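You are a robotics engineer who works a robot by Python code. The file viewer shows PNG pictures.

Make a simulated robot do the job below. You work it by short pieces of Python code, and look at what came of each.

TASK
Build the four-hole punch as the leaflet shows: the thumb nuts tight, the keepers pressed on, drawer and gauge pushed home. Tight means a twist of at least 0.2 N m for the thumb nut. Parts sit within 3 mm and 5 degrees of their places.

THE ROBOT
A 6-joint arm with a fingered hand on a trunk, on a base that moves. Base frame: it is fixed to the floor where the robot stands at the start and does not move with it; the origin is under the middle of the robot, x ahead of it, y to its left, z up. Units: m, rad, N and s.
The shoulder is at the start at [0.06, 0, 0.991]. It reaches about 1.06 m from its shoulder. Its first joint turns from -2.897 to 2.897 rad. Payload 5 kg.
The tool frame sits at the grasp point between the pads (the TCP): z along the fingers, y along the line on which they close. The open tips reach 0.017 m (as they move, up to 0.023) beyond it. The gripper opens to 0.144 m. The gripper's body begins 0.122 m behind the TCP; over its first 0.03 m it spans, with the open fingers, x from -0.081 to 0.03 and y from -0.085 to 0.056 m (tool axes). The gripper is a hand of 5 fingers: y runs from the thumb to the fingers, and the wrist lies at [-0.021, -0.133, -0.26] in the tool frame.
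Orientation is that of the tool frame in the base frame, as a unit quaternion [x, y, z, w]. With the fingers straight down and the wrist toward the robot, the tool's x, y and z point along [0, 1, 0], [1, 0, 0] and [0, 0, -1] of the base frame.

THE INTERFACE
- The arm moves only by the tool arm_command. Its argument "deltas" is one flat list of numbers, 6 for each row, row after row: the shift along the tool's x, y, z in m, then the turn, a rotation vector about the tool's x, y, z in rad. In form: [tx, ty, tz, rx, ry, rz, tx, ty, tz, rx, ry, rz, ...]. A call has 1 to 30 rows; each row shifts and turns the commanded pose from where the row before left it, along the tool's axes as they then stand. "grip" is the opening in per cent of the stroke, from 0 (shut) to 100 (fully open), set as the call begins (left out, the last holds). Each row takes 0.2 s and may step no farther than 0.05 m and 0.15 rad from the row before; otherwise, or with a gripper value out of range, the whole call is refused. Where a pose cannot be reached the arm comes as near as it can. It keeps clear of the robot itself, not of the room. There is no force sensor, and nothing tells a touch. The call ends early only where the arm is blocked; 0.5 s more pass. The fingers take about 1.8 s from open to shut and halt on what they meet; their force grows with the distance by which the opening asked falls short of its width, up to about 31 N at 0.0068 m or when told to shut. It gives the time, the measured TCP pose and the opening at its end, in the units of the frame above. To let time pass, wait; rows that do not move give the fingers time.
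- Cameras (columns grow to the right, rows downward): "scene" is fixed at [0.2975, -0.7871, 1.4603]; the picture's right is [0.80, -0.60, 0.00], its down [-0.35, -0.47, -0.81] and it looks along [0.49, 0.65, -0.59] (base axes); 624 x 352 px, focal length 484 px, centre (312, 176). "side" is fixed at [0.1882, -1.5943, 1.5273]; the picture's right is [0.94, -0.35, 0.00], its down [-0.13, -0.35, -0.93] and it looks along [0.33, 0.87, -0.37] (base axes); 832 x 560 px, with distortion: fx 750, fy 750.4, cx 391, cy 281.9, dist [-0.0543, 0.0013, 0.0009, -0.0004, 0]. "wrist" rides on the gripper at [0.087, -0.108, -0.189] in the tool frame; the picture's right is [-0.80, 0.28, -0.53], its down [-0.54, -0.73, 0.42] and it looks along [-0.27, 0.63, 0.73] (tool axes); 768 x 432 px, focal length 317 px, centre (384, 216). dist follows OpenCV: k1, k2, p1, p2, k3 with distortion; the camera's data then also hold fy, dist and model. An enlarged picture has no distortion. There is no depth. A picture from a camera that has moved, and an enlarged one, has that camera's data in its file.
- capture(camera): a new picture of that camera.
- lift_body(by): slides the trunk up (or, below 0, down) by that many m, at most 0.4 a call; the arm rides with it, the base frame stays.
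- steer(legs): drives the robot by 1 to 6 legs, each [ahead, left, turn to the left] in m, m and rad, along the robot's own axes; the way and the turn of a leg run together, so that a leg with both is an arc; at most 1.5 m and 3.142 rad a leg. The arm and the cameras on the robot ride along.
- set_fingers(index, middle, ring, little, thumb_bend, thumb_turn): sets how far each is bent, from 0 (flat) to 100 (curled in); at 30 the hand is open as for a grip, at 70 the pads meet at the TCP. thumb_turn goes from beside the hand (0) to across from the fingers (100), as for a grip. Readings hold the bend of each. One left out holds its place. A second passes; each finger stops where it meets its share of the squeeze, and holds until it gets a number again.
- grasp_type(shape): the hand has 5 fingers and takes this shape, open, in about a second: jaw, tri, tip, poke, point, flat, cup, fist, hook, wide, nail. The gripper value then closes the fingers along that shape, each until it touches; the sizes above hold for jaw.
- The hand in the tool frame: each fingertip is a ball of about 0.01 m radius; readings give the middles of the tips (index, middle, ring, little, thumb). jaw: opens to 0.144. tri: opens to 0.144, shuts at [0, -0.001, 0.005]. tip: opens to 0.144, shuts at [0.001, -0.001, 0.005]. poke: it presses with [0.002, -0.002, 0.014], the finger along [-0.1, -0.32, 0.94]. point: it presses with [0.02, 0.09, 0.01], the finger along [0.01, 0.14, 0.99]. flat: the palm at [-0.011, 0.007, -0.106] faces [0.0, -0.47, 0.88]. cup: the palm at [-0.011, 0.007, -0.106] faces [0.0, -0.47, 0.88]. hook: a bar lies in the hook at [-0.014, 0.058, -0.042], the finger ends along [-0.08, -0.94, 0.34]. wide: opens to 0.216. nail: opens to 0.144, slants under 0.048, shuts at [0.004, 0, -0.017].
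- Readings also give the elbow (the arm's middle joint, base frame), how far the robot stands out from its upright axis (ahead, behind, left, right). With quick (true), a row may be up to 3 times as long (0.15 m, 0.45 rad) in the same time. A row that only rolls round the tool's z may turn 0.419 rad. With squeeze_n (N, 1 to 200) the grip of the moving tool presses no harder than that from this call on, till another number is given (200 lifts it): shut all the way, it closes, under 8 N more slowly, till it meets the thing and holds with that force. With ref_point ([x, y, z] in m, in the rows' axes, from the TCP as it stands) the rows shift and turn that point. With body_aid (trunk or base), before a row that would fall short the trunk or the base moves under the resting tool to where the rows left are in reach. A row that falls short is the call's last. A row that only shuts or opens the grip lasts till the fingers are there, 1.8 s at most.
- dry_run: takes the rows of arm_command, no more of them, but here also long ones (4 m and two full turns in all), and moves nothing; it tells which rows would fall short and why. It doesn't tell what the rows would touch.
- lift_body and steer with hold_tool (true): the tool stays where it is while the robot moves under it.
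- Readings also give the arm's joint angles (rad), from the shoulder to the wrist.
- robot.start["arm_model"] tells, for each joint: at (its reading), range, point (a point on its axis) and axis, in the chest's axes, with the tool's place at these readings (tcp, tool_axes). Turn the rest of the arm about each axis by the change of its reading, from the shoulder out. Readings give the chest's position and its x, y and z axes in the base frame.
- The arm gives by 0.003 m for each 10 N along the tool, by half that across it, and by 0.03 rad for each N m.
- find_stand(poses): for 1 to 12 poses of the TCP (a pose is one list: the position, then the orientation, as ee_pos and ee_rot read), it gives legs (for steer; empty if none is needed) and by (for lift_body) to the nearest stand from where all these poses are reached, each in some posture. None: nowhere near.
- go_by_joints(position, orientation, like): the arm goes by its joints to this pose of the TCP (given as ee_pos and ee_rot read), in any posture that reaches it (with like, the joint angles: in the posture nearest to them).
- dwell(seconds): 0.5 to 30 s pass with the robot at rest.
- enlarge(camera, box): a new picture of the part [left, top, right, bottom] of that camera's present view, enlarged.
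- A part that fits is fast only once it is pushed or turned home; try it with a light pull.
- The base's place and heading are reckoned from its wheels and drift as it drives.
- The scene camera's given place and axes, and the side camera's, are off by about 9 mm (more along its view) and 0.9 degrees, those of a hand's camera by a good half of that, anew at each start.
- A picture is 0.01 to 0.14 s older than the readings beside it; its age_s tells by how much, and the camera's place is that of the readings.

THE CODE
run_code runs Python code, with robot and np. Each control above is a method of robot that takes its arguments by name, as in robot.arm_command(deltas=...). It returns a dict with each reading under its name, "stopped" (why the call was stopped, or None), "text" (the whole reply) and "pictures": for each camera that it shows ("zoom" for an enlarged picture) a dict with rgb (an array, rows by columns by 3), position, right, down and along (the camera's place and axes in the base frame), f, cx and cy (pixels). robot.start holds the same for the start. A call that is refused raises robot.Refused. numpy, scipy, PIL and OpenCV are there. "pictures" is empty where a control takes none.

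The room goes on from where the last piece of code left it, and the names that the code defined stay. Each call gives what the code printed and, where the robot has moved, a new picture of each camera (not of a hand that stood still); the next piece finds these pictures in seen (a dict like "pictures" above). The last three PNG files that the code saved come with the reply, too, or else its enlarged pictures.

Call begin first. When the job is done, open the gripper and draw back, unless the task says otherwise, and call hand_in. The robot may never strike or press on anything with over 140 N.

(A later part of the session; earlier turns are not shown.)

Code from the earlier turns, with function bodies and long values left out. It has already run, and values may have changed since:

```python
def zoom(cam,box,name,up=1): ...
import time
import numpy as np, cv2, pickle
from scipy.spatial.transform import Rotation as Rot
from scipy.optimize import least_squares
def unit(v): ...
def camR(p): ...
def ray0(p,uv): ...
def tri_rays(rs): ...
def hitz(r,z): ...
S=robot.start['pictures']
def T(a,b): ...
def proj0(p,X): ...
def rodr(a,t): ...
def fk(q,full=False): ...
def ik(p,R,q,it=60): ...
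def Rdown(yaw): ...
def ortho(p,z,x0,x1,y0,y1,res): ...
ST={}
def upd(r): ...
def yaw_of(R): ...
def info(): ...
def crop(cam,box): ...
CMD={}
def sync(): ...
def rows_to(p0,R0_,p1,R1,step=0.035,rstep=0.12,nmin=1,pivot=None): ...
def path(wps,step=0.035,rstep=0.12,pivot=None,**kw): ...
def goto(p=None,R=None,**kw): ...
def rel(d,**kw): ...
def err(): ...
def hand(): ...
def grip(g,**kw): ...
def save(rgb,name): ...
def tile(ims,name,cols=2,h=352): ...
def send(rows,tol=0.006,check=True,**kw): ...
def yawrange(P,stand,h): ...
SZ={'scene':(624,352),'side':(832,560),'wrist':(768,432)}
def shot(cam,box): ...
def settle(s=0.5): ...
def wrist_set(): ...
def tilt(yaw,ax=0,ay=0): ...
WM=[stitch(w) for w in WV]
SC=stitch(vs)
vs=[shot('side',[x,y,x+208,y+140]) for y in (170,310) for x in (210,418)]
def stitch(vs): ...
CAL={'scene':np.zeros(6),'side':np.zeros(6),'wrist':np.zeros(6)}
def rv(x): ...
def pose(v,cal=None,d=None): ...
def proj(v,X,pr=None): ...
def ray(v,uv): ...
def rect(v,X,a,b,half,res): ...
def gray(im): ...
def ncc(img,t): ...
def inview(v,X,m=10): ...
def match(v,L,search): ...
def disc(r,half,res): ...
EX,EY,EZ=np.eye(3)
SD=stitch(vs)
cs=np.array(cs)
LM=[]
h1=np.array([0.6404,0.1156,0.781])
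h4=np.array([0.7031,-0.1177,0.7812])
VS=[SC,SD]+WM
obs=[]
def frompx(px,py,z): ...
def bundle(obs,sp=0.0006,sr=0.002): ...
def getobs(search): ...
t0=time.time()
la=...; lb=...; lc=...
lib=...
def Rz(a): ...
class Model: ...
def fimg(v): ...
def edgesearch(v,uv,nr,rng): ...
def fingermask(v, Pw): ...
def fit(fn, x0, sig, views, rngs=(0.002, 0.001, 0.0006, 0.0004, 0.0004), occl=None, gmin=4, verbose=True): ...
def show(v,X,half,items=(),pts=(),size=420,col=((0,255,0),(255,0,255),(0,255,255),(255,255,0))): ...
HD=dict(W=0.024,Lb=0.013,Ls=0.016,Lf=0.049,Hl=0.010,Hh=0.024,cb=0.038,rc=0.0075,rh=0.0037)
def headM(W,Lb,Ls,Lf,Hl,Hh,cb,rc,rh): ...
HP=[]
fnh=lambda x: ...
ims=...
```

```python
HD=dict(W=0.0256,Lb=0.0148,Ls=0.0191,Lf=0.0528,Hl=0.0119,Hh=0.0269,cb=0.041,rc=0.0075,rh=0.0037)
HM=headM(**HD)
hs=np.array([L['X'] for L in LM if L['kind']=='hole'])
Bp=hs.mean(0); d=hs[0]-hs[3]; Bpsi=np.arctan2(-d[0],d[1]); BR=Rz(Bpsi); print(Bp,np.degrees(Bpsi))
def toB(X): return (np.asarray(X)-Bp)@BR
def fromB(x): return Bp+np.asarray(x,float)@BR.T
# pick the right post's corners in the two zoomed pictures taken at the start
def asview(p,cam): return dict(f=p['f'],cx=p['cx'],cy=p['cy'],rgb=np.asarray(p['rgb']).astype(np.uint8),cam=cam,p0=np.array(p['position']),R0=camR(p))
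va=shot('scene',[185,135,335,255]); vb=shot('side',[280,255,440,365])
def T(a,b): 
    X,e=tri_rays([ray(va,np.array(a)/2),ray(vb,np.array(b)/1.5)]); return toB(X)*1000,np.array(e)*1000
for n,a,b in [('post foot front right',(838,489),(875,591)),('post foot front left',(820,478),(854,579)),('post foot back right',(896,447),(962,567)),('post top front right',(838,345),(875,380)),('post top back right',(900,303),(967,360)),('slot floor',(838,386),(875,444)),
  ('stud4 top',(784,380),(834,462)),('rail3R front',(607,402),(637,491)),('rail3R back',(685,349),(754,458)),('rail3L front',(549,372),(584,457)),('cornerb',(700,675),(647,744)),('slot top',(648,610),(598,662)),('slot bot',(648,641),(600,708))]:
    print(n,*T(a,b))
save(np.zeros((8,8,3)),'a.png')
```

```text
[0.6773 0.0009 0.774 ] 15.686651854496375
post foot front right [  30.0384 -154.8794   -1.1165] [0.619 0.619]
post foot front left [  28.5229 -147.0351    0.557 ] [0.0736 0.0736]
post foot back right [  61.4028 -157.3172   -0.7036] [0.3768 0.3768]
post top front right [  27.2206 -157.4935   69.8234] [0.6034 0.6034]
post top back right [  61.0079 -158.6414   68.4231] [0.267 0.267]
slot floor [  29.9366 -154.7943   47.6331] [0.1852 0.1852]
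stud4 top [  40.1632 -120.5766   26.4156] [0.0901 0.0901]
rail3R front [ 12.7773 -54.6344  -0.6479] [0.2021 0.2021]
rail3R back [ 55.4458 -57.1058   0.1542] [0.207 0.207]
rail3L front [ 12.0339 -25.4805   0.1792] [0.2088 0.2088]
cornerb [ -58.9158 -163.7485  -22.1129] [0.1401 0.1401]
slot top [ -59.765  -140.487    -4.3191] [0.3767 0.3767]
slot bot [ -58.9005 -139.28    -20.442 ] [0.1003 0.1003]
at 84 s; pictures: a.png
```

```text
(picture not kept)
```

```python
lib = r'''
def baseM(bf,bb,hl,th,pi,po,pf,pb,ph,sf,sw,sb,sh,ri,ro,r0,r1,rh,dw,dt,db,studs=(0,1,2,3)):
    M=Model().box((bf,-hl,-th),(bb,hl,0)); pc=(pf+pb)/2
    for s in(-1,1):
        lo,hi=sorted((s*pi,s*po))
        M.box((pf,lo,0),(pb,hi,sf),skip=('Z',)).box((pf,lo,sf),(pc-sw/2,hi,ph),skip=('z',)).box((pc+sw/2,lo,sf),(pb,hi,ph),skip=('z',))
        for y,n in((lo,-1),(hi,1)): M.line((pc-sw/2,y,sf),(pc+sw/2,y,sf),[EZ,n*EY])
        M.line((bf,s*dw,-dt),(bf,s*dw,-db),[-EX])
    M.line((bf,-dw,-dt),(bf,dw,-dt),[-EX]).line((bf,-dw,-db),(bf,dw,-db),[-EX])
    for k in range(4):
        y=0.12-0.08*k
        if k in studs:
            M.circle((0,y,0),0.003); M.cyl((sb,y,0),(sb,y,sh-0.001),0.003,caps=(0,0)); M.circle((sb,y,sh),0.002)
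            for s in(-1,1):
                lo,hi=sorted((y+s*ri,y+s*ro)); M.box((r0,lo,0),(r1,hi,rh),skip=('YZ' if s<0 else 'yZ',))
    return M
'''
open('lib8.py','w').write(lib); exec(lib)
BD=dict(bf=-0.059,bb=0.069,hl=0.1637,th=0.022,pi=0.146,po=0.157,pf=0.029,pb=0.061,ph=0.068,sf=0.0476,sw=0.0105,sb=0.041,sh=0.026,ri=0.0135,ro=0.0165,r0=0.0125,r1=0.0555,rh=0.003,dw=0.14,dt=0.0043,db=0.0204)
fnb=lambda x:(baseM(*x),Bp,BR)
vv=[SC,SD,va,vb]+[WM[i] for i in (0,1,3,4,5,6,7)]
x=fit(fnb,list(BD.values()),[.002]*len(BD),vv,rngs=(0.003,0.002,0.001,0.0006,0.0004))
BD=dict(zip(BD.keys(),x)); print({k:round(v*1000,2) for k,v in BD.items()})
BM=baseM(**BD)
ims=[show(v,fromB(c),0.05,[(BM,Bp,BR)],size=500) for v,c in [(va,(0.04,-0.135,0.025)),(vb,(0.04,-0.135,0.025)),(WM[3],(0.04,-0.135,0.025)),(va,(0.04,0.135,0.025)),(WM[4],(0.04,0.135,0.025)),(WM[6],(0.04,0.135,0.025))]]
tile(ims,'a.png',3,500)
```

```text
fit [('scene', '1271/1804', 0.15), ('side', '1138/1805', 0.19), ('scene', '1021/1804', 0.2), ('side', '1254/1805', 0.15), ('wrist', '1202/1773', 0.11), ('wrist', '871/1013', 0.08), ('wrist', '738/972', 0.1), ('wrist', '984/1637', 0.09), ('wrist', '1307/1668', 0.1), ('wrist', '1328/1821', 0.11), ('wrist', '1255/1669', 0.12)]
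{'bf': np.float64(-59.91), 'bb': np.float64(69.43), 'hl': np.float64(164.93), 'th': np.float64(21.57), 'pi': np.float64(146.31), 'po': np.float64(157.79), 'pf': np.float64(28.27), 'pb': np.float64(61.72), 'ph': np.float64(67.85), 'sf': np.float64(49.17), 'sw': np.float64(11.46), 'sb': np.float64(41.03), 'sh': np.float64(25.78), 'ri': np.float64(13.34), 'ro': np.float64(16.94), 'r0': np.float64(12.01), 'r1': np.float64(55.9), 'rh': np.float64(3.56), 'dw': np.float64(140.96), 'dt': np.float64(4.97), 'db': np.float64(21.37)}
at 84 s; pictures: a.png
```

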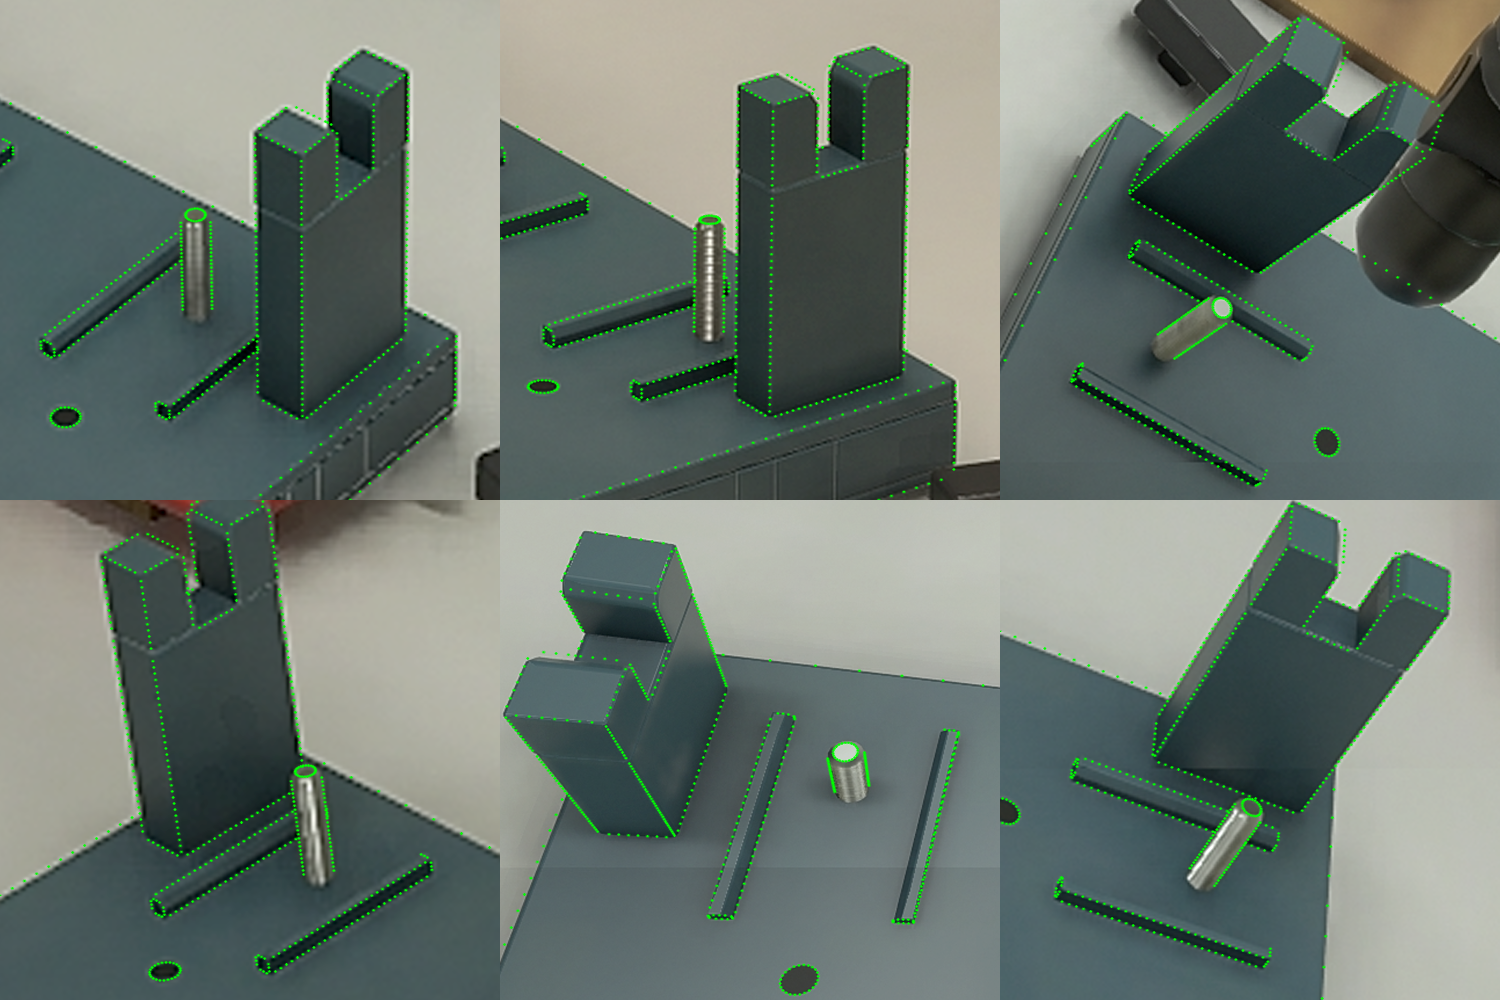

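```python
lib = r'''
def tipgap():
    f=np.array(ST['r']['fingertips']); return f[0,1]-f[4,1]-0.02
def setgap(w,tries=3,**kw):
    for k in range(tries):
        grip(w/0.144*100,**kw); settle()
        if abs(ST['r']['gripper_width']-w)<0.0025 and abs(tipgap()-w)<0.004: break
        print('regap',ST['r']['gripper_width'],tipgap())
        if k<tries-1: grip(w/0.144*100+5,**kw)
def balls():
    f=np.array(ST['r']['fingertips']); B=[]
    def chain(ps,rs):
        for i in range(len(ps)-1):
            for t in np.linspace(0,1,5): B.append((np.array(ps[i])*(1-t)+np.array(ps[i+1])*t,rs[i]*(1-t)+rs[i+1]*t))
    t=f[4]; chain([t,t+[0,-0.017,-0.022],[0,-0.05+t[1]*0.5,-0.058],[0,-0.062,-0.11]],[0.0115,0.0135,0.017,0.025])
    for i in range(4):
        t=f[i]
        if t[2]>-0.04: chain([t,t+[0,0.014,-0.015],[t[0]*0.8+0.002,0.036+t[1]*0.55,-0.042],[0.01-0.022*i,0.04,-0.095]],[0.0115,0.012,0.013,0.014])
        else: chain([t,t+[0,0.013,0.02],t+[0,0.045,0.02],t+[0,0.045,-0.03]],[0.012,0.013,0.014,0.014])
    return [(ST['p']+ST['R']@c,r) for c,r in B]
WC=dict(p=np.array([0.087,-0.108,-0.189]),R=camR(dict(right=[-0.796,0.2835,-0.5347],down=[-0.5427,-0.7253,0.4235],along=[-0.2677,0.6272,0.7313])))
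def look(cam,X,zoom=6):
    W,H=SZ[cam]
    if cam=='wrist': p=dict(position=ST['p']+ST['R']@WC['p'],right=(ST['R']@WC['R'])[:,0],down=(ST['R']@WC['R'])[:,1],along=(ST['R']@WC['R'])[:,2],f=317.1,cx=384,cy=216)
    else: p=dict(robot.start['pictures'][cam])
    pp,RR=pose(dict(cam=cam,p0=np.array(p['position']),R0=camR(p))); p.update(position=pp,right=RR[:,0],down=RR[:,1],along=RR[:,2])
    u=proj0(p,X)[0]; w,h=int(round(W/zoom)),int(round(H/zoom))
    x=int(np.clip(u[0]-w/2,0,W-w)); y=int(np.clip(u[1]-h/2,0,H-h))
    v=shot(cam,[x,y,x+w,y+h]); v['balls']=balls(); return v
def look3(X,zw=3,zs=6): return [look('scene',X,zs),look('side',X,6),look('wrist',X,zw)]
def loc(vs,items,occl=None,verbose=True,sp=0.0008,sr=0.0012,rngs=(0.002,0.001,0.0006,0.0004)):
    # correct the hand's pose from one or more wrist views of known things
    v0=vs[0]; d=np.zeros(6); sig=np.array([sp]*3+[sr]*3)
    for rg in rngs:
        D=[]
        for v in vs:
            pr=pose(v,d=d);C=pr[0];H,W=v['rgb'].shape[:2]
            for M,p,R in items:
                P,T,V,cnt=M.samples((C-p)@R);Pw=P@R.T+p; dep=(Pw-C)@pr[1][:,2]; V&=dep>0.05
                uv=proj(v,Pw,pr);t=proj(v,Pw+T@R.T*1e-4,pr)-uv;t/=np.linalg.norm(t,axis=1)[:,None]+1e-12;nr=np.c_[-t[:,1],t[:,0]]
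                V&=(uv[:,0]>4)&(uv[:,1]>4)&(uv[:,0]<W-4)&(uv[:,1]<H-4)&~fingermask(v,Pw)
                for Mo,po,Ro in list(occl or [])+[i for i in items if i[0] is not M or i[1] is not p]: V&=~Mo.hidden((Pw-po)@Ro,(C-po)@Ro)
                if V.sum()<3: continue
                sc=v['f']/np.median(dep[V]); off,g=edgesearch(v,uv[V],nr[V],max(rg*sc,2.0)); ok=g>4; idx=np.where(V)[0][ok]
                if len(idx): D.append((v,Pw[idx],uv[idx]+off[ok,None]*nr[idx],nr[idx],max(rg*sc*0.3,0.5),sc))
        if not D: print(' loc: nothing seen'); break
        def res(z,raw=False):
            o=[]
            for v,P,tg,nr,s_,sc in D:
                e=((proj(v,P,pose(v,d=z*sig))-tg)*nr).sum(1); o.append(e/sc*1000 if raw else np.sign(e)*np.sqrt(np.log1p((e/s_)**2))*0.5)
            return np.concatenate(o) if raw else np.concatenate(o+[z])
        s=least_squares(res,d/sig,max_nfev=10); d=s.x*sig
    if D and verbose: e=np.abs(res(s.x,True)); print(' loc d',(d[:3]*1000).round(2),np.degrees(d[3:]).round(2),'%d/%d'%((e<0.25).sum(),len(e)))
    for v in vs: v['d']=d
    ST['tp']=v0['tcp']+d[:3]; ST['tR']=rv(d[3:])@v0['tR']
    return d
def precise(p,R=None,n=2,tol=0.0006,**kw):
    p=np.array(p,float); goto(p,R,**kw); settle()
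    for k in range(n):
        e=p-ST['p']
        if np.linalg.norm(e)<tol: break
        rel(e*0.8); settle()
    return (ST['p']-p)*1000
def tipsW(): return ST['p']+np.array(ST['r']['fingertips'])@ST['R'].T
'''
open('lib9.py','w').write(lib); exec(lib)
ZB=0.7577
HP=[np.r_[h[:2],ZB,h[3]] for h in HP]
HI=[(HM,h[:3],Rz(h[3])) for h in HP]
def headgrasp(k,x=-0.031): return HP[k][:3]+Rz(HP[k][3])@[x,0,0.020+0.0045]
G=headgrasp(3); yw=np.degrees(HP[3][3])-90
path([((0.70,-0.2,1.0),0),(G+[0,0,0.10],yw)])
setgap(0.040); hand()
print(precise(G+[0,0,0.025],yw)); 
vs=look3(G); loc(vs[2:],HI[2:]); print(ST['tp']-G)
tile([show(v,G+[0,0,0.01],0.055,[HI[3]],pts=tipsW()[[0,4]],size=480) for v in vs],'a.png',3,480)
```

```text
regap 0.037 0.04039999999999999
w 0.0403 bend [58.0, 93.0, 95.0, 96.0, 59.0, 100.0] idx [0.0005, 0.0301, 0.006] mid [-0.0123, -0.0049, -0.0664] th [0.0012, -0.0311, 0.0042]
[ 0.7565  0.3079 -0.3   ]
 loc d [-1.3  -1.59 -0.03] [ 0.    0.05 -0.1 ] 342/397
[-0.0005 -0.0013  0.0247]
at 97 s; pictures: scene, wrist, side, a.png
```

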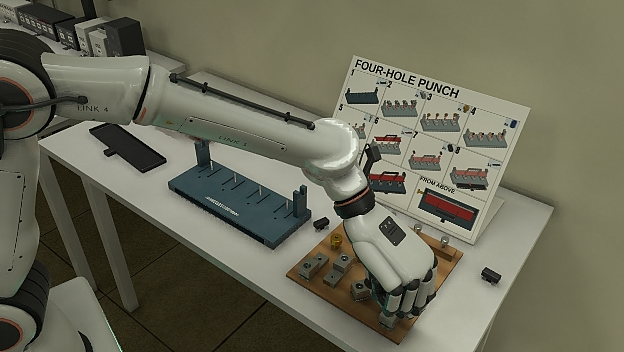

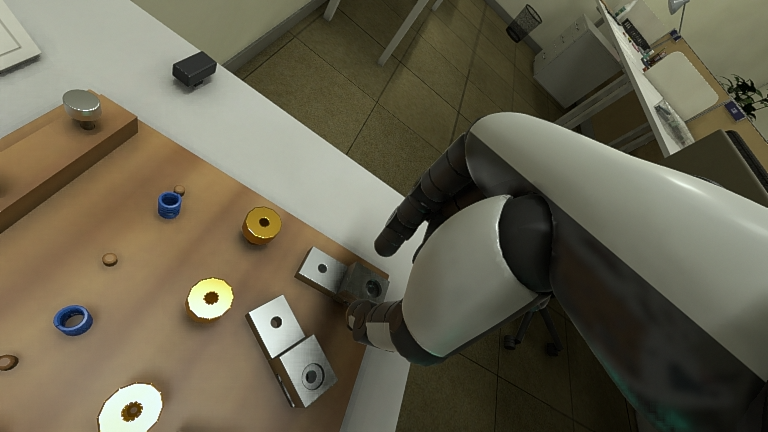

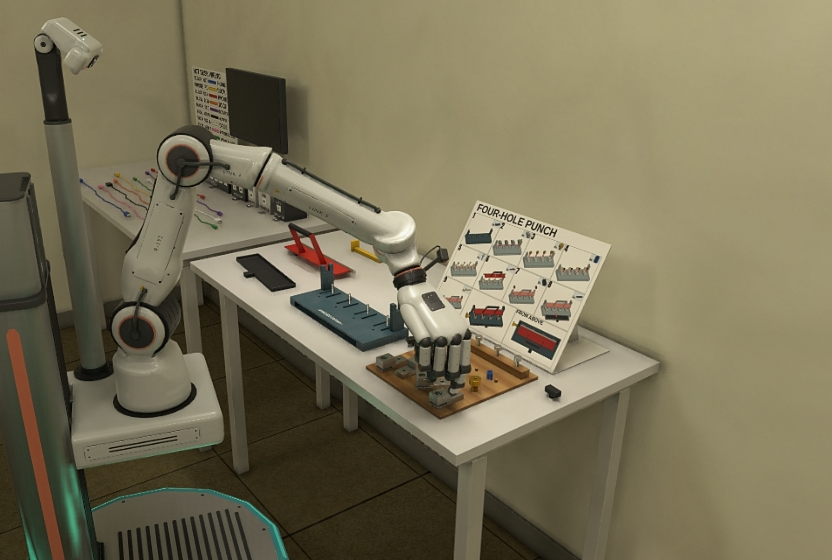

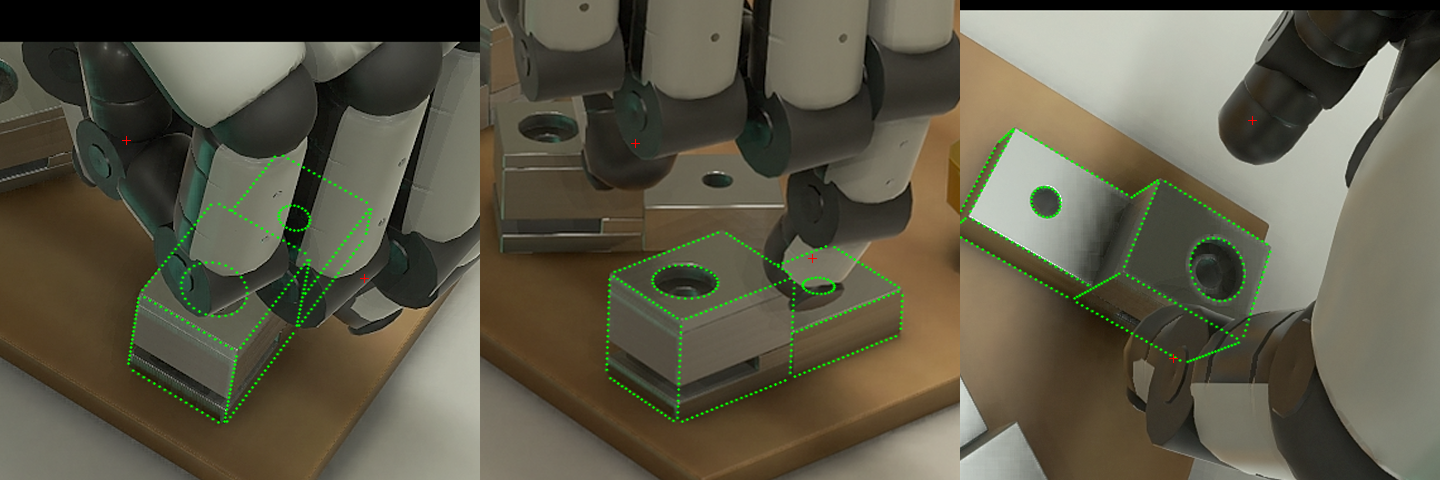

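```python
rel(G-ST['tp'],step=0.008); settle()
vs=[look('wrist',G,3)]; loc(vs,HI[2:]); print((ST['tp']-G)*1000)
grip(0,squeeze_n=20); settle(); hand()
rel([0,0,0.03],step=0.008); settle(); hand()
vs=look3(G+[0,0,0.02]); loc(vs[2:],HI[2:3])
def fitpart(M,p,R,views,sp=0.002,sr=0.05,**kw):
    fn=lambda x:(M,p+x[:3],rv(x[3:])@R)
    x=fit(fn,np.zeros(6),[sp]*3+[sr]*3,views,**kw); return fn(x)[1:]
p,R=fitpart(HM,HI[3][1]+[0,0,0.03],HI[3][2],vs,rngs=(0.003,0.002,0.001,0.0006,0.0004))
print((p-HI[3][1])*1000,np.degrees(Rot.from_matrix(HI[3][2].T@R).as_rotvec()))
tile([show(v,G+[0,0,0.02],0.055,[(HM,p,R)],pts=tipsW()[[0,4]],size=480) for v in vs],'a.png',3,480)
```

```text
loc d [-0.47  0.21  1.05] [ 0.03  0.07 -0.05] 358/415
[1.0864 1.2214 0.446 ]
w 0.0229 bend [65.0, 97.0, 99.0, 100.0, 63.0, 100.0] idx [0.0019, 0.0187, 0.0043] mid [-0.0118, -0.0038, -0.0762] th [-0.0001, -0.0218, 0.004]
w 0.0226 bend [65.0, 100.0, 100.0, 100.0, 63.0, 100.0] idx [0.0019, 0.0187, 0.0043] mid [-0.0117, -0.0025, -0.0834] th [-0.0001, -0.0218, 0.004]
 loc d [-1.27 -0.85  0.29] [-0.01  0.02  0.  ] 93/122
 fit [('scene', '50/119', 0.18), ('side', '119/202', 0.18), ('wrist', '205/280', 0.11)]
[-0.8579  3.3269 30.6645] [0.5958 0.423  1.4609]
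at 102 s; pictures: scene, wrist, side, a.png
```

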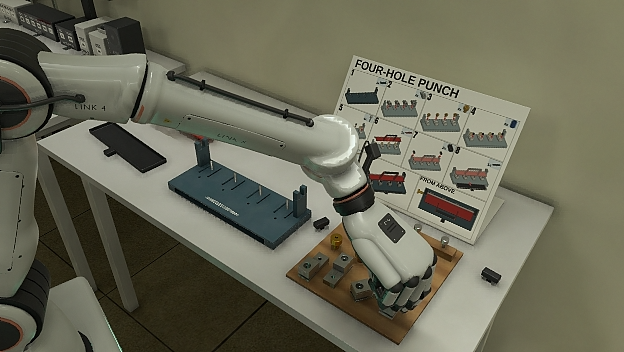

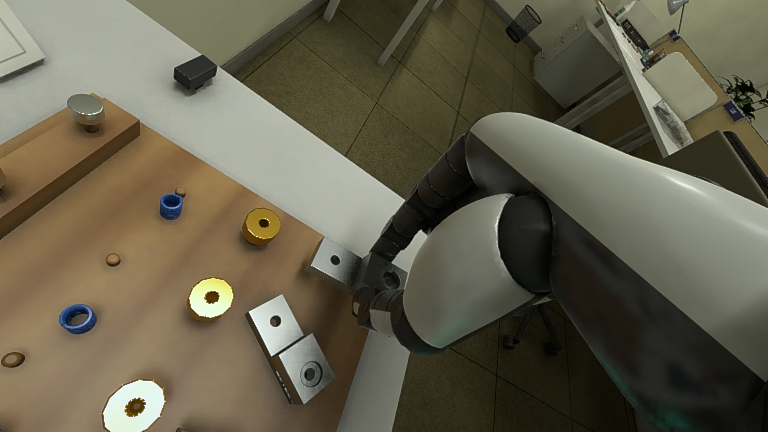

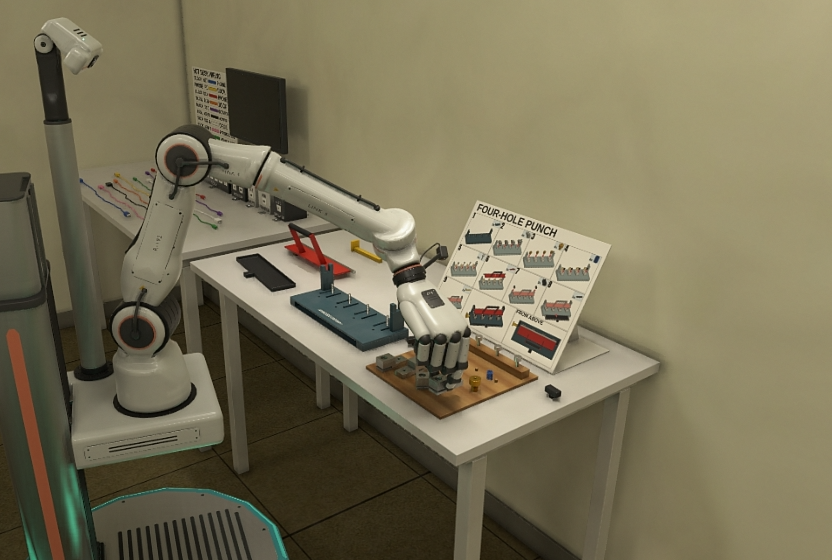

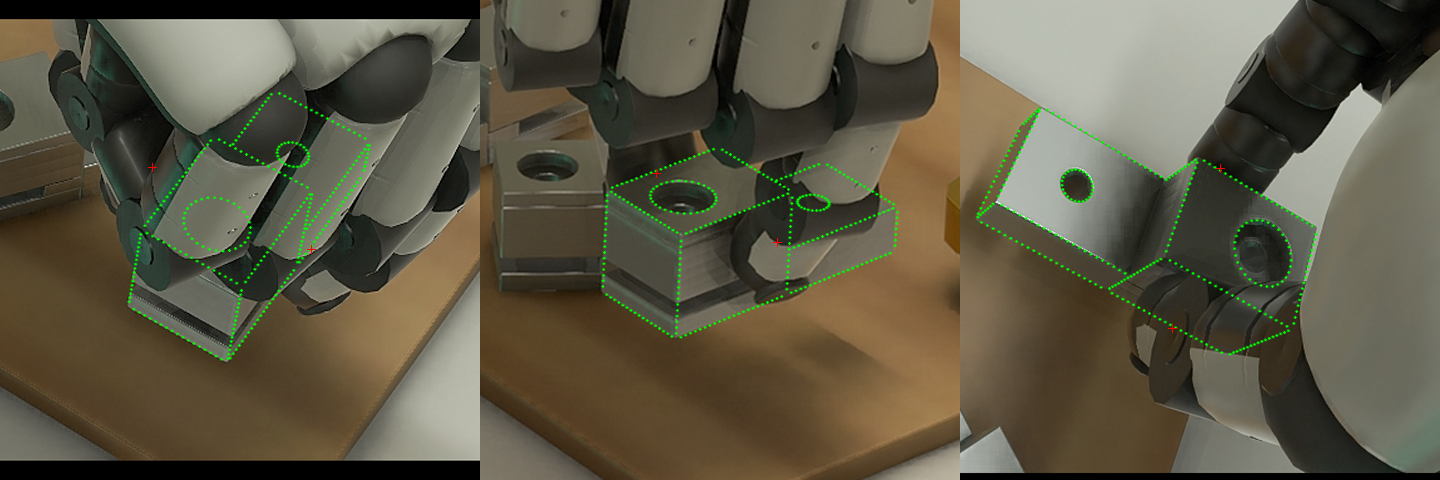

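```python
lib = r'''
HELD={}
def fitpart(M,p,R,views,sp=0.002,sr=0.05,**kw):
    fn=lambda x:(M,p+x[:3],rv(x[3:])@R)
    x=fit(fn,np.zeros(6),np.r_[np.ones(3)*sp,np.ones(3)*sr],views,**kw); return fn(x)[1:]
def sethold(M,p,R):
    HELD.update(M=M,p=ST['tR'].T@(p-ST['tp']),R=ST['tR'].T@R)
def heldpose(true=True):
    p,R=(ST['tp'],ST['tR']) if true else (ST['p'],ST['R'])
    return p+R@HELD['p'],R@HELD['R']
def toolfor(p,R):
    Rt=R@HELD['R'].T; return p-Rt@HELD['p'],Rt
def measure(statics,X=None,cams=('scene','side','wrist'),sp=0.0015,sr=0.03,zw=3,rngs=(0.0015,0.001,0.0006,0.0004),verbose=True,occl=None):
    p,R=heldpose(False); X=p if X is None else X
    vs=[look(c,X,zw if c=='wrist' else 6) for c in cams]
    loc([v for v in vs if v['cam']=='wrist'],statics,occl=[(HELD['M'],p,R)],verbose=verbose)
    p,R=heldpose(); p,R=fitpart(HELD['M'],p,R,vs,sp=sp,sr=sr,occl=statics if occl is None else occl,rngs=rngs,verbose=verbose); sethold(HELD['M'],p,R)
    return vs,p,R
def report(p,R,pt,Rt,name=''):
    e=(p-pt)@BR*1000; a=np.degrees(Rot.from_matrix(R@Rt.T).as_rotvec())@BR
    print(name,'off (back,left,up) mm',e.round(2),'deg',a.round(2)); return e,a
def correct(p,R,pt,Rt,gain=1.0,step=0.005,rot=True):
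    D=rv(Rot.from_matrix(Rt@R.T).as_rotvec()*gain) if rot else np.eye(3)
    goto(p+(pt-p)*gain+D@(CMD['p']-p),D@CMD['R'],step=step,rstep=0.05); settle()
def view(vs,X,items,half=0.05,name='a.png',size=480,pts=()):
    tile([show(v,X,half,items,pts=pts,size=size) for v in vs],name,3,size)
'''
open('lib10.py','w').write(lib); exec(lib)
sethold(HM,p,R); print(HELD['p'])
def stud(k): return fromB((0.041,0.12-0.08*k,0))
BI=(BM,Bp,BR)
pt=stud(2)+[0,0,0.031]
tp,tR=toolfor(pt,BR)
path([(np.r_[CMD['p'][:2],0.90],None),(np.r_[tp[:2],0.90],tR),(tp+[0,0,0.005],tR)]); settle()
for it in range(3):
    vs,p,R=measure([BI],X=pt+[-0.01,0,-0.01]); e,a=report(p,R,pt,BR)
    if np.abs(e[:2]).max()<0.35 and np.abs(a).max()<0.4 and it>0: break
    if it<2: correct(p,R,pt,BR)
view(vs,pt+[-0.01,0,-0.005],[(HM,p,R),BI])
```

```text
[ 0.031  -0.0009  0.0238]
 loc d [-0.41 -0.29 -0.32] [-0.    0.01 -0.02] 251/274
 fit [('scene', '126/181', 0.09), ('side', '146/221', 0.14), ('wrist', '184/276', 0.12)]
 off (back,left,up) mm [ 1.52 -1.57  3.74] deg [ 0.06  1.24 -1.31]
 loc d [ 0.75 -0.31 -0.76] [-0.02 -0.02  0.  ] 205/245
 fit [('scene', '117/180', 0.11), ('side', '148/219', 0.13), ('wrist', '183/275', 0.1)]
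 off (back,left,up) mm [ 0.1   0.7  -0.18] deg [ 0.14 -0.11  0.01]
 loc d [ 0.77 -0.28 -0.73] [-0.01 -0.02  0.  ] 208/247
 fit [('scene', '122/181', 0.12), ('side', '150/218', 0.11), ('wrist', '188/278', 0.14)]
 off (back,left,up) mm [ 0.01  0.75 -0.21] deg [ 0.11 -0.11  0.15]
at 109 s; pictures: scene, wrist, side, a.png
```

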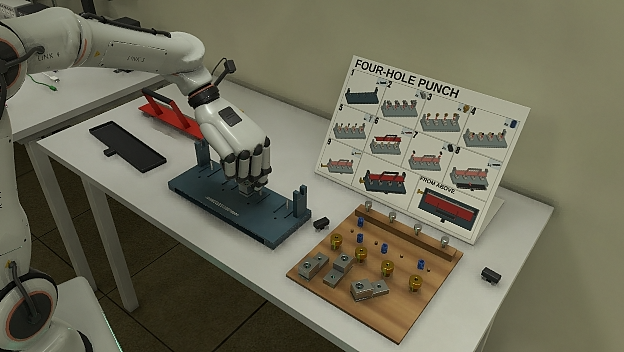

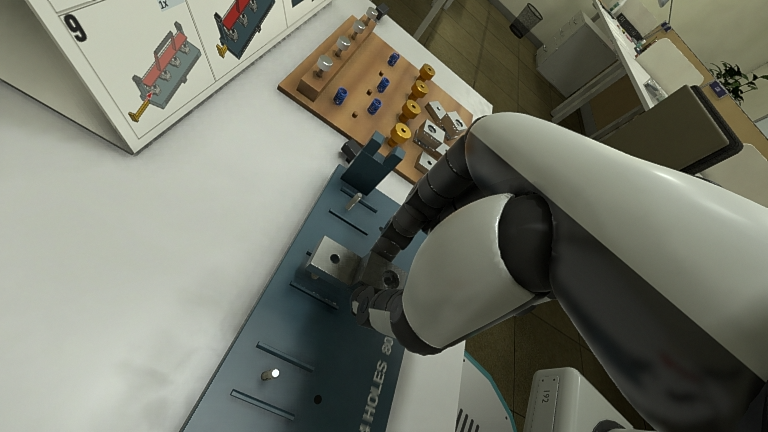

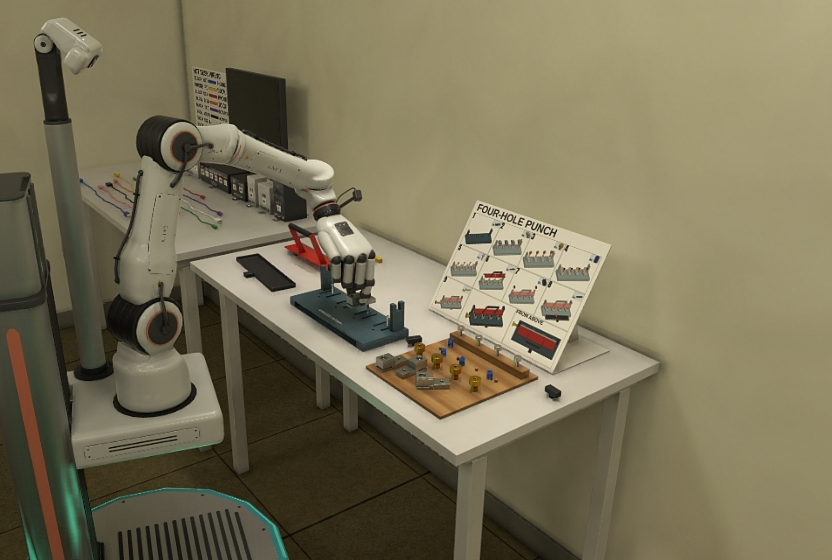

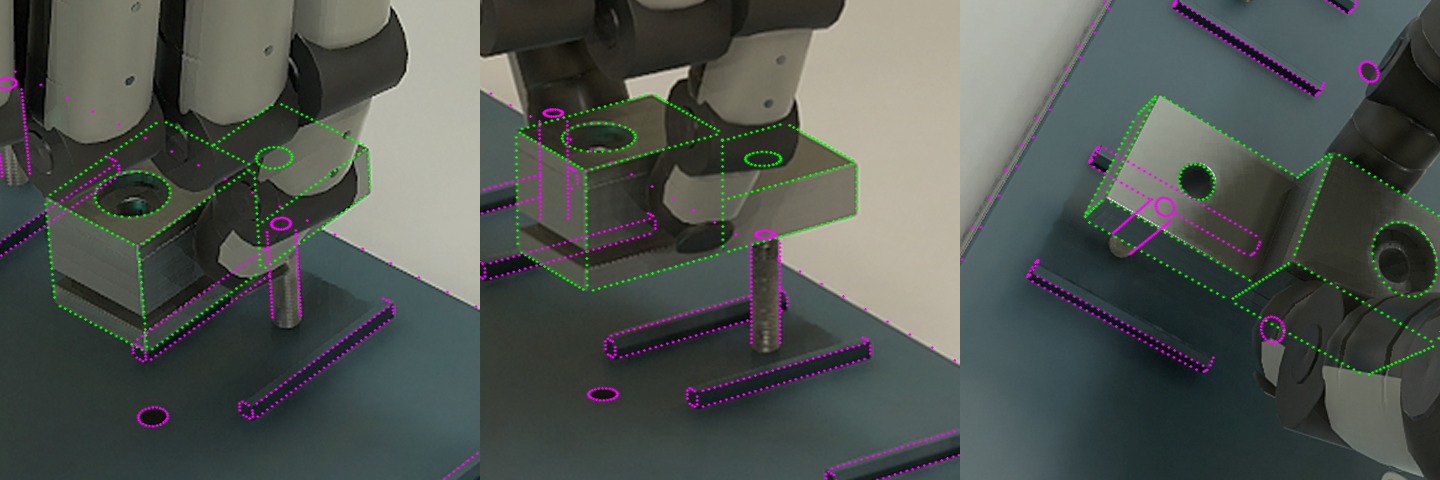

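```python
def lower(p,R,P0,R0t,hs,statics,X=None,gain=0.7,lim=0.0015,**kw):
    for h in hs:
        pt=P0+[0,0,h]; d=pt-p; d[:2]*=gain
        rel(d,step=0.004); settle()
        vs,p,R=measure(statics,X=(pt+[-0.01,0,0] if X is None else X),verbose=False,**kw); e,a=report(p,R,pt,R0t,'h=%.1f'%(h*1000))
        if e[2]>lim*1000 or np.abs(a[:2]).max()>2.5: print('resists'); break
    return vs,p,R
vs,p,R=lower(p,R,stud(2),BR,[0.027,0.021,0.007,0.0005],[BI]); hand()
view(vs,stud(2)+[-0.01,0,0.012],[(HM,p,R)])
```

```text
h=27.0 off (back,left,up) mm [-0.45 -0.51  0.36] deg [ 0.15 -0.07  0.09]
h=21.0 off (back,left,up) mm [-0.21 -0.64  0.06] deg [ 0.07 -0.04  0.1 ]
h=7.0 off (back,left,up) mm [-0.27  0.18 -0.02] deg [ 0.2  -0.23  0.14]
h=0.5 off (back,left,up) mm [-0.36  0.   -0.31] deg [ 0.67  0.16 -0.38]
w 0.0227 bend [65.0, 100.0, 100.0, 100.0, 63.0, 100.0] idx [0.0019, 0.0187, 0.0043] mid [-0.0117, -0.0025, -0.0834] th [0.0006, -0.0219, 0.0045]
at 114 s; pictures: scene, wrist, side, a.png
```

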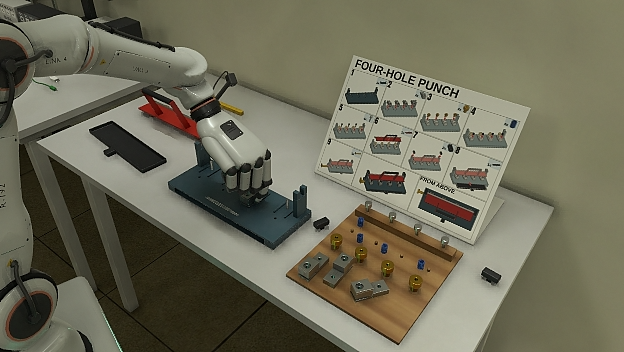

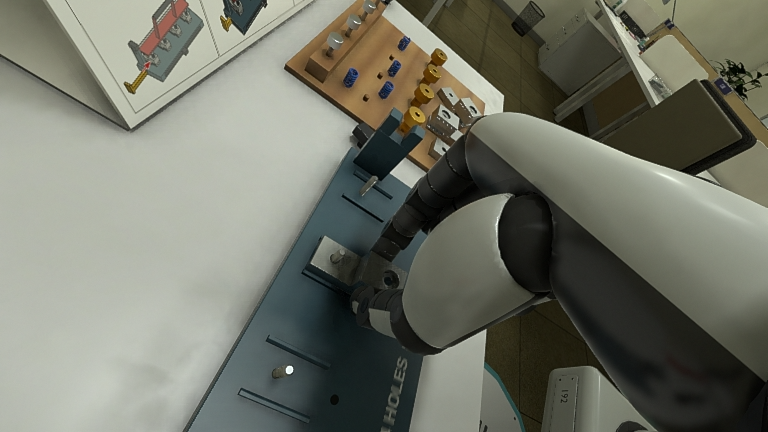

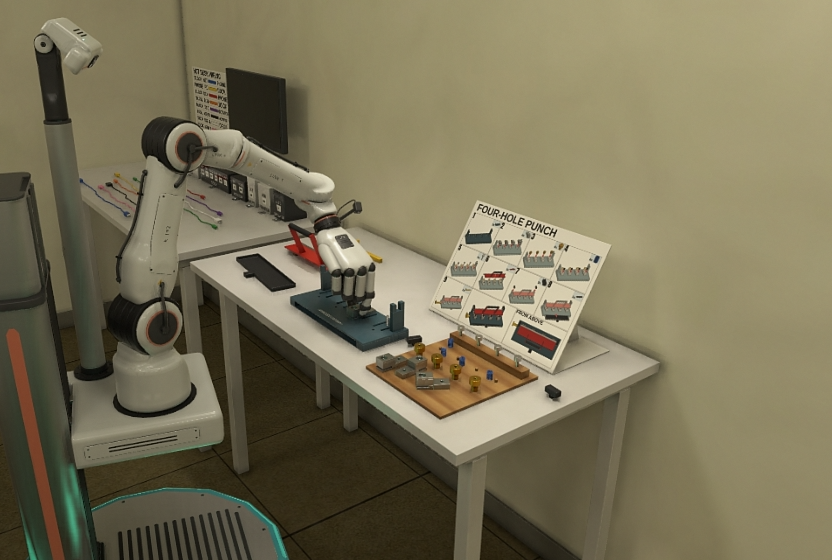

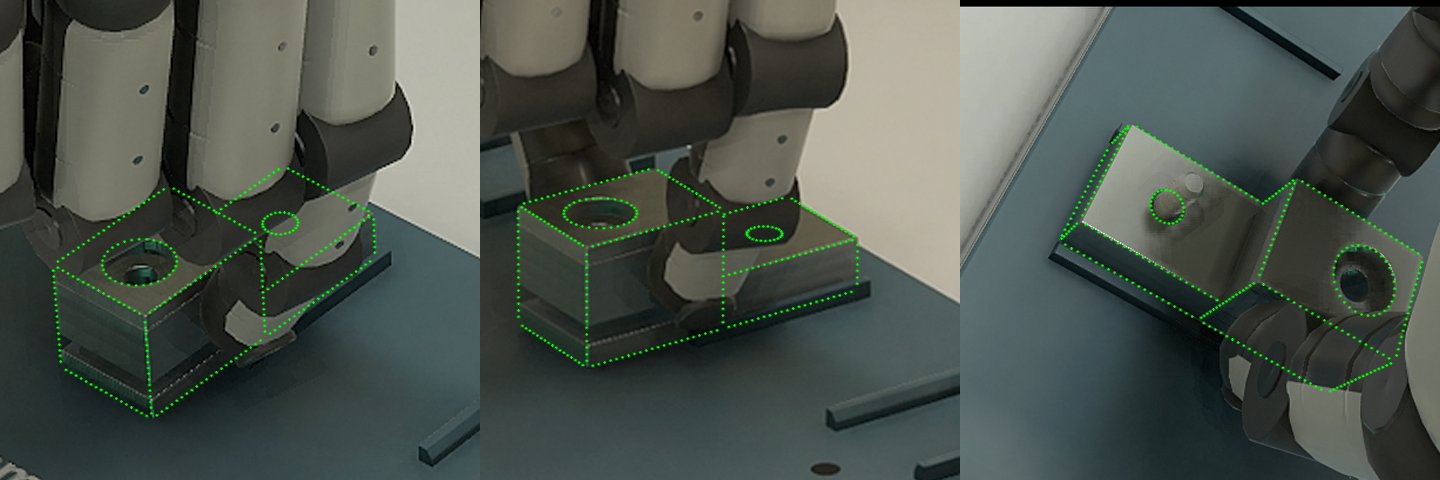

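```python
PL={}
def release(w,up=0.10):
    grip(w/0.144*100); settle(); hand(); rel([0,0,0.025],step=0.008); rel([0,0,up-0.025])
def checkhead(k):
    settle(); vs=look3(stud(k)+[-0.015,0,0.01]); loc(vs[2:],[BI],occl=[(HM,stud(k),BR)],verbose=False)
    p,R=fitpart(HM,stud(k),BR,vs,occl=[BI]); report(p,R,stud(k),BR,'head %d'%k); PL['head%d'%k]=(HM,p,R); return vs,p,R
def pickhead(i,gap=0.038,x=-0.032,dz=0,flip=False,others=()):
    G=headgrasp(i,x)+[0,0,dz]; yw=(np.degrees(HP[i][3])+(90 if flip else -90)+180)%360-180
    path([(np.r_[CMD['p'][:2],0.90],None),(np.r_[G[:2],0.90],yw)]); setgap(gap)
    goto(G+[0,0,0.03]); goto(G+[0,0,0.02],step=0.005); settle()
    vs=[look('wrist',G,3)]; loc(vs,[HI[i]]+[HI[j] for j in others]); d=G-ST['tp']; print('corr',d*1000); d[:2]*=0.7
    rel(d,step=0.006); settle()
    vs=[look('wrist',G,3)]; loc(vs,[HI[i]]+[HI[j] for j in others]); print('at',(ST['tp']-G)*1000)
    grip(0,squeeze_n=20); settle(); hand()
    sethold(*HI[i]); rel([0,0,0.035],step=0.008); settle()
    p,R=heldpose(False); vs=look3(p+R@[-0.015,0,0.012]); ST['tp'],ST['tR']=ST['p'],ST['R']
    p,R=fitpart(HM,p,R,vs[2:],rngs=(0.003,0.002,0.001,0.0006,0.0004)); sethold(HM,p,R); print('held',HELD['p'],np.degrees(Rot.from_matrix(HI[i][2].T@R).as_rotvec()))
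    return vs,p,R
def overstud(k,via=None):
    pt=stud(k)+[0,0,0.031]; tp,tR=toolfor(pt,BR)
    path([(np.r_[CMD['p'][:2],0.90],None)]+(via or [])+[(np.r_[tp[:2],0.90],tR)]); goto(tp+[0,0,0.008],step=0.015); settle()
    st=[BI]+list(PL.values())
    vs,p,R=measure(st,X=pt+[-0.01,0,-0.01],rngs=(0.003,0.002,0.001,0.0006,0.0004)); report(p,R,pt,BR); correct(p,R,pt,BR,gain=0.9)
    vs,p,R=measure(st,X=pt+[-0.01,0,-0.01]); report(p,R,pt,BR)
    return vs,p,R
release(0.038); checkhead(2)
vs,p,R=pickhead(2,others=(1,))
view(vs,p+R@[-0.015,0,0.012],[(HM,p,R)])
```

```text
w 0.0382 bend [59.0, 93.0, 95.0, 96.0, 59.0, 100.0] idx [0.0, 0.0293, 0.006] mid [-0.012, -0.0051, -0.0675] th [0.0004, -0.0298, 0.0039]
 fit [('scene', '212/233', 0.08), ('side', '165/229', 0.14), ('wrist', '178/268', 0.09)]
head 2 off (back,left,up) mm [-0.54 -0.3  -0.33] deg [ 0.44 -0.03 -0.55]
 loc d [-0.53 -0.04 -0.06] [-0.03  0.02 -0.03] 235/262
corr [  1.5661  -0.3821 -18.5399]
 loc d [-1.11 -0.7  -0.57] [-0.04  0.01 -0.05] 242/272
at [-0.15   -1.1806 -1.6691]
w 0.0207 bend [65.0, 99.0, 100.0, 100.0, 63.0, 100.0] idx [0.0012, 0.0172, 0.0046] mid [-0.012, -0.0048, -0.08] th [-0.0001, -0.0224, 0.0042]
 fit [('wrist', '220/277', 0.07)]
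held [ 0.0318 -0.0027  0.0238] [0.6178 0.172  1.4538]
at 131 s; pictures: scene, wrist, side, a.png
```

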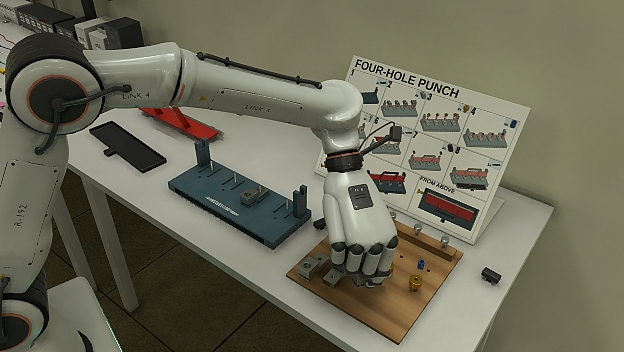

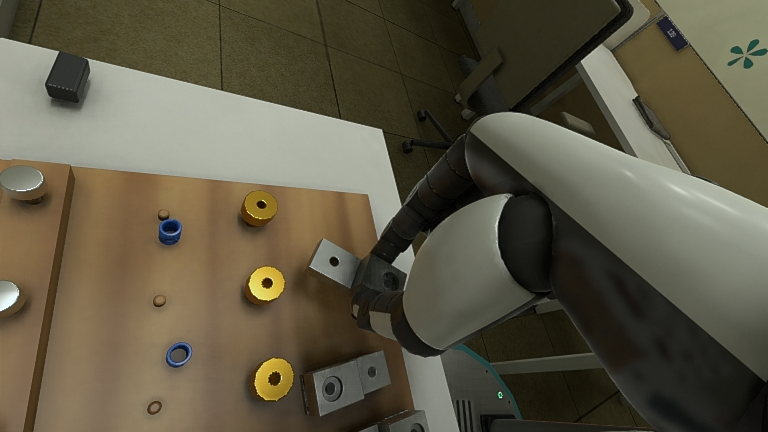

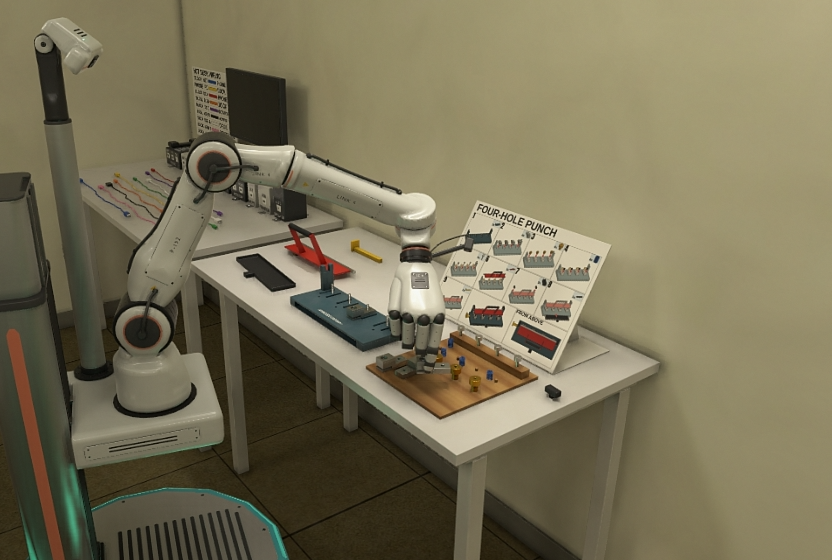

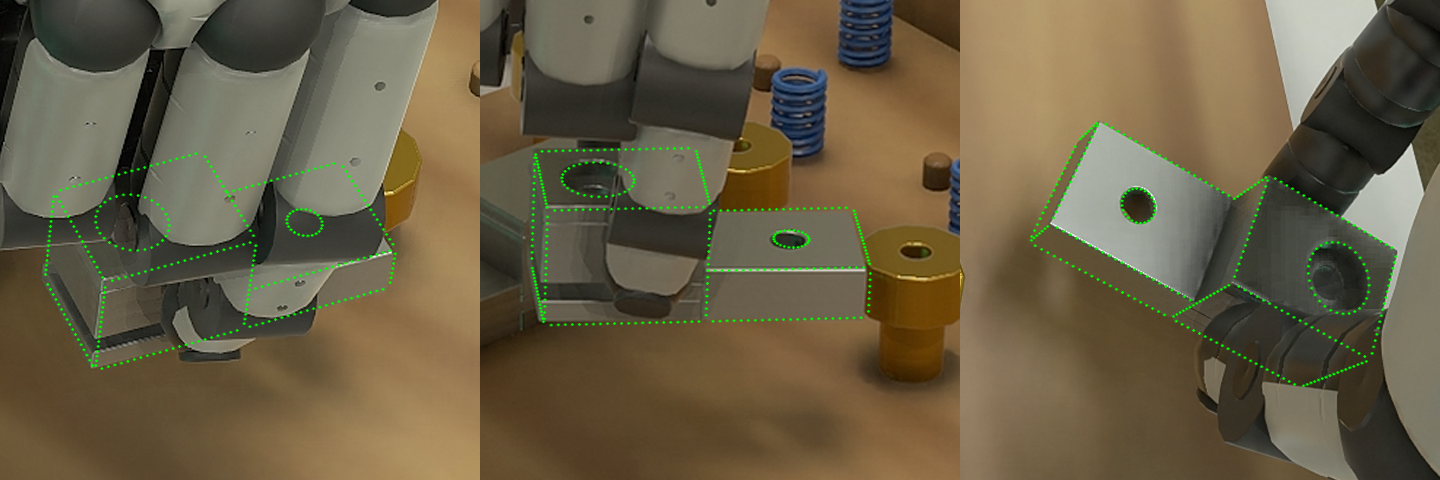

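```python
vs,p,R=overstud(3)
vs,p,R=lower(p,R,stud(3),BR,[0.027,0.021],[BI]+list(PL.values())); hand()
view(vs,stud(3)+[-0.01,0,0.035],[(HM,p,R),BI])
```

```text
loc d [-0.6  -0.95 -0.07] [ 0.01 -0.03 -0.07] 329/380
 fit [('scene', '103/168', 0.07), ('side', '126/173', 0.15), ('wrist', '189/270', 0.13)]
 off (back,left,up) mm [ 0.59 -0.98  6.17] deg [-0.33  1.06 -1.26]
 loc d [-0.09 -0.24 -0.94] [-0.    0.01 -0.02] 289/347
 fit [('scene', '95/165', 0.09), ('side', '112/176', 0.13), ('wrist', '202/271', 0.1)]
 off (back,left,up) mm [-0.04 -0.01  0.8 ] deg [-0.04  0.34 -0.54]
h=27.0 off (back,left,up) mm [-0.94 -0.09 -0.43] deg [ 1.43  0.68 -0.29]
h=21.0 off (back,left,up) mm [ 0.15 -0.01  0.35] deg [ 1.44  0.68 -0.38]
w 0.0206 bend [64.0, 100.0, 100.0, 100.0, 63.0, 100.0] idx [0.0008, 0.0182, 0.006] mid [-0.0116, -0.0034, -0.0829] th [-0.0002, -0.0221, 0.0036]
at 139 s; pictures: scene, wrist, side, a.png
```

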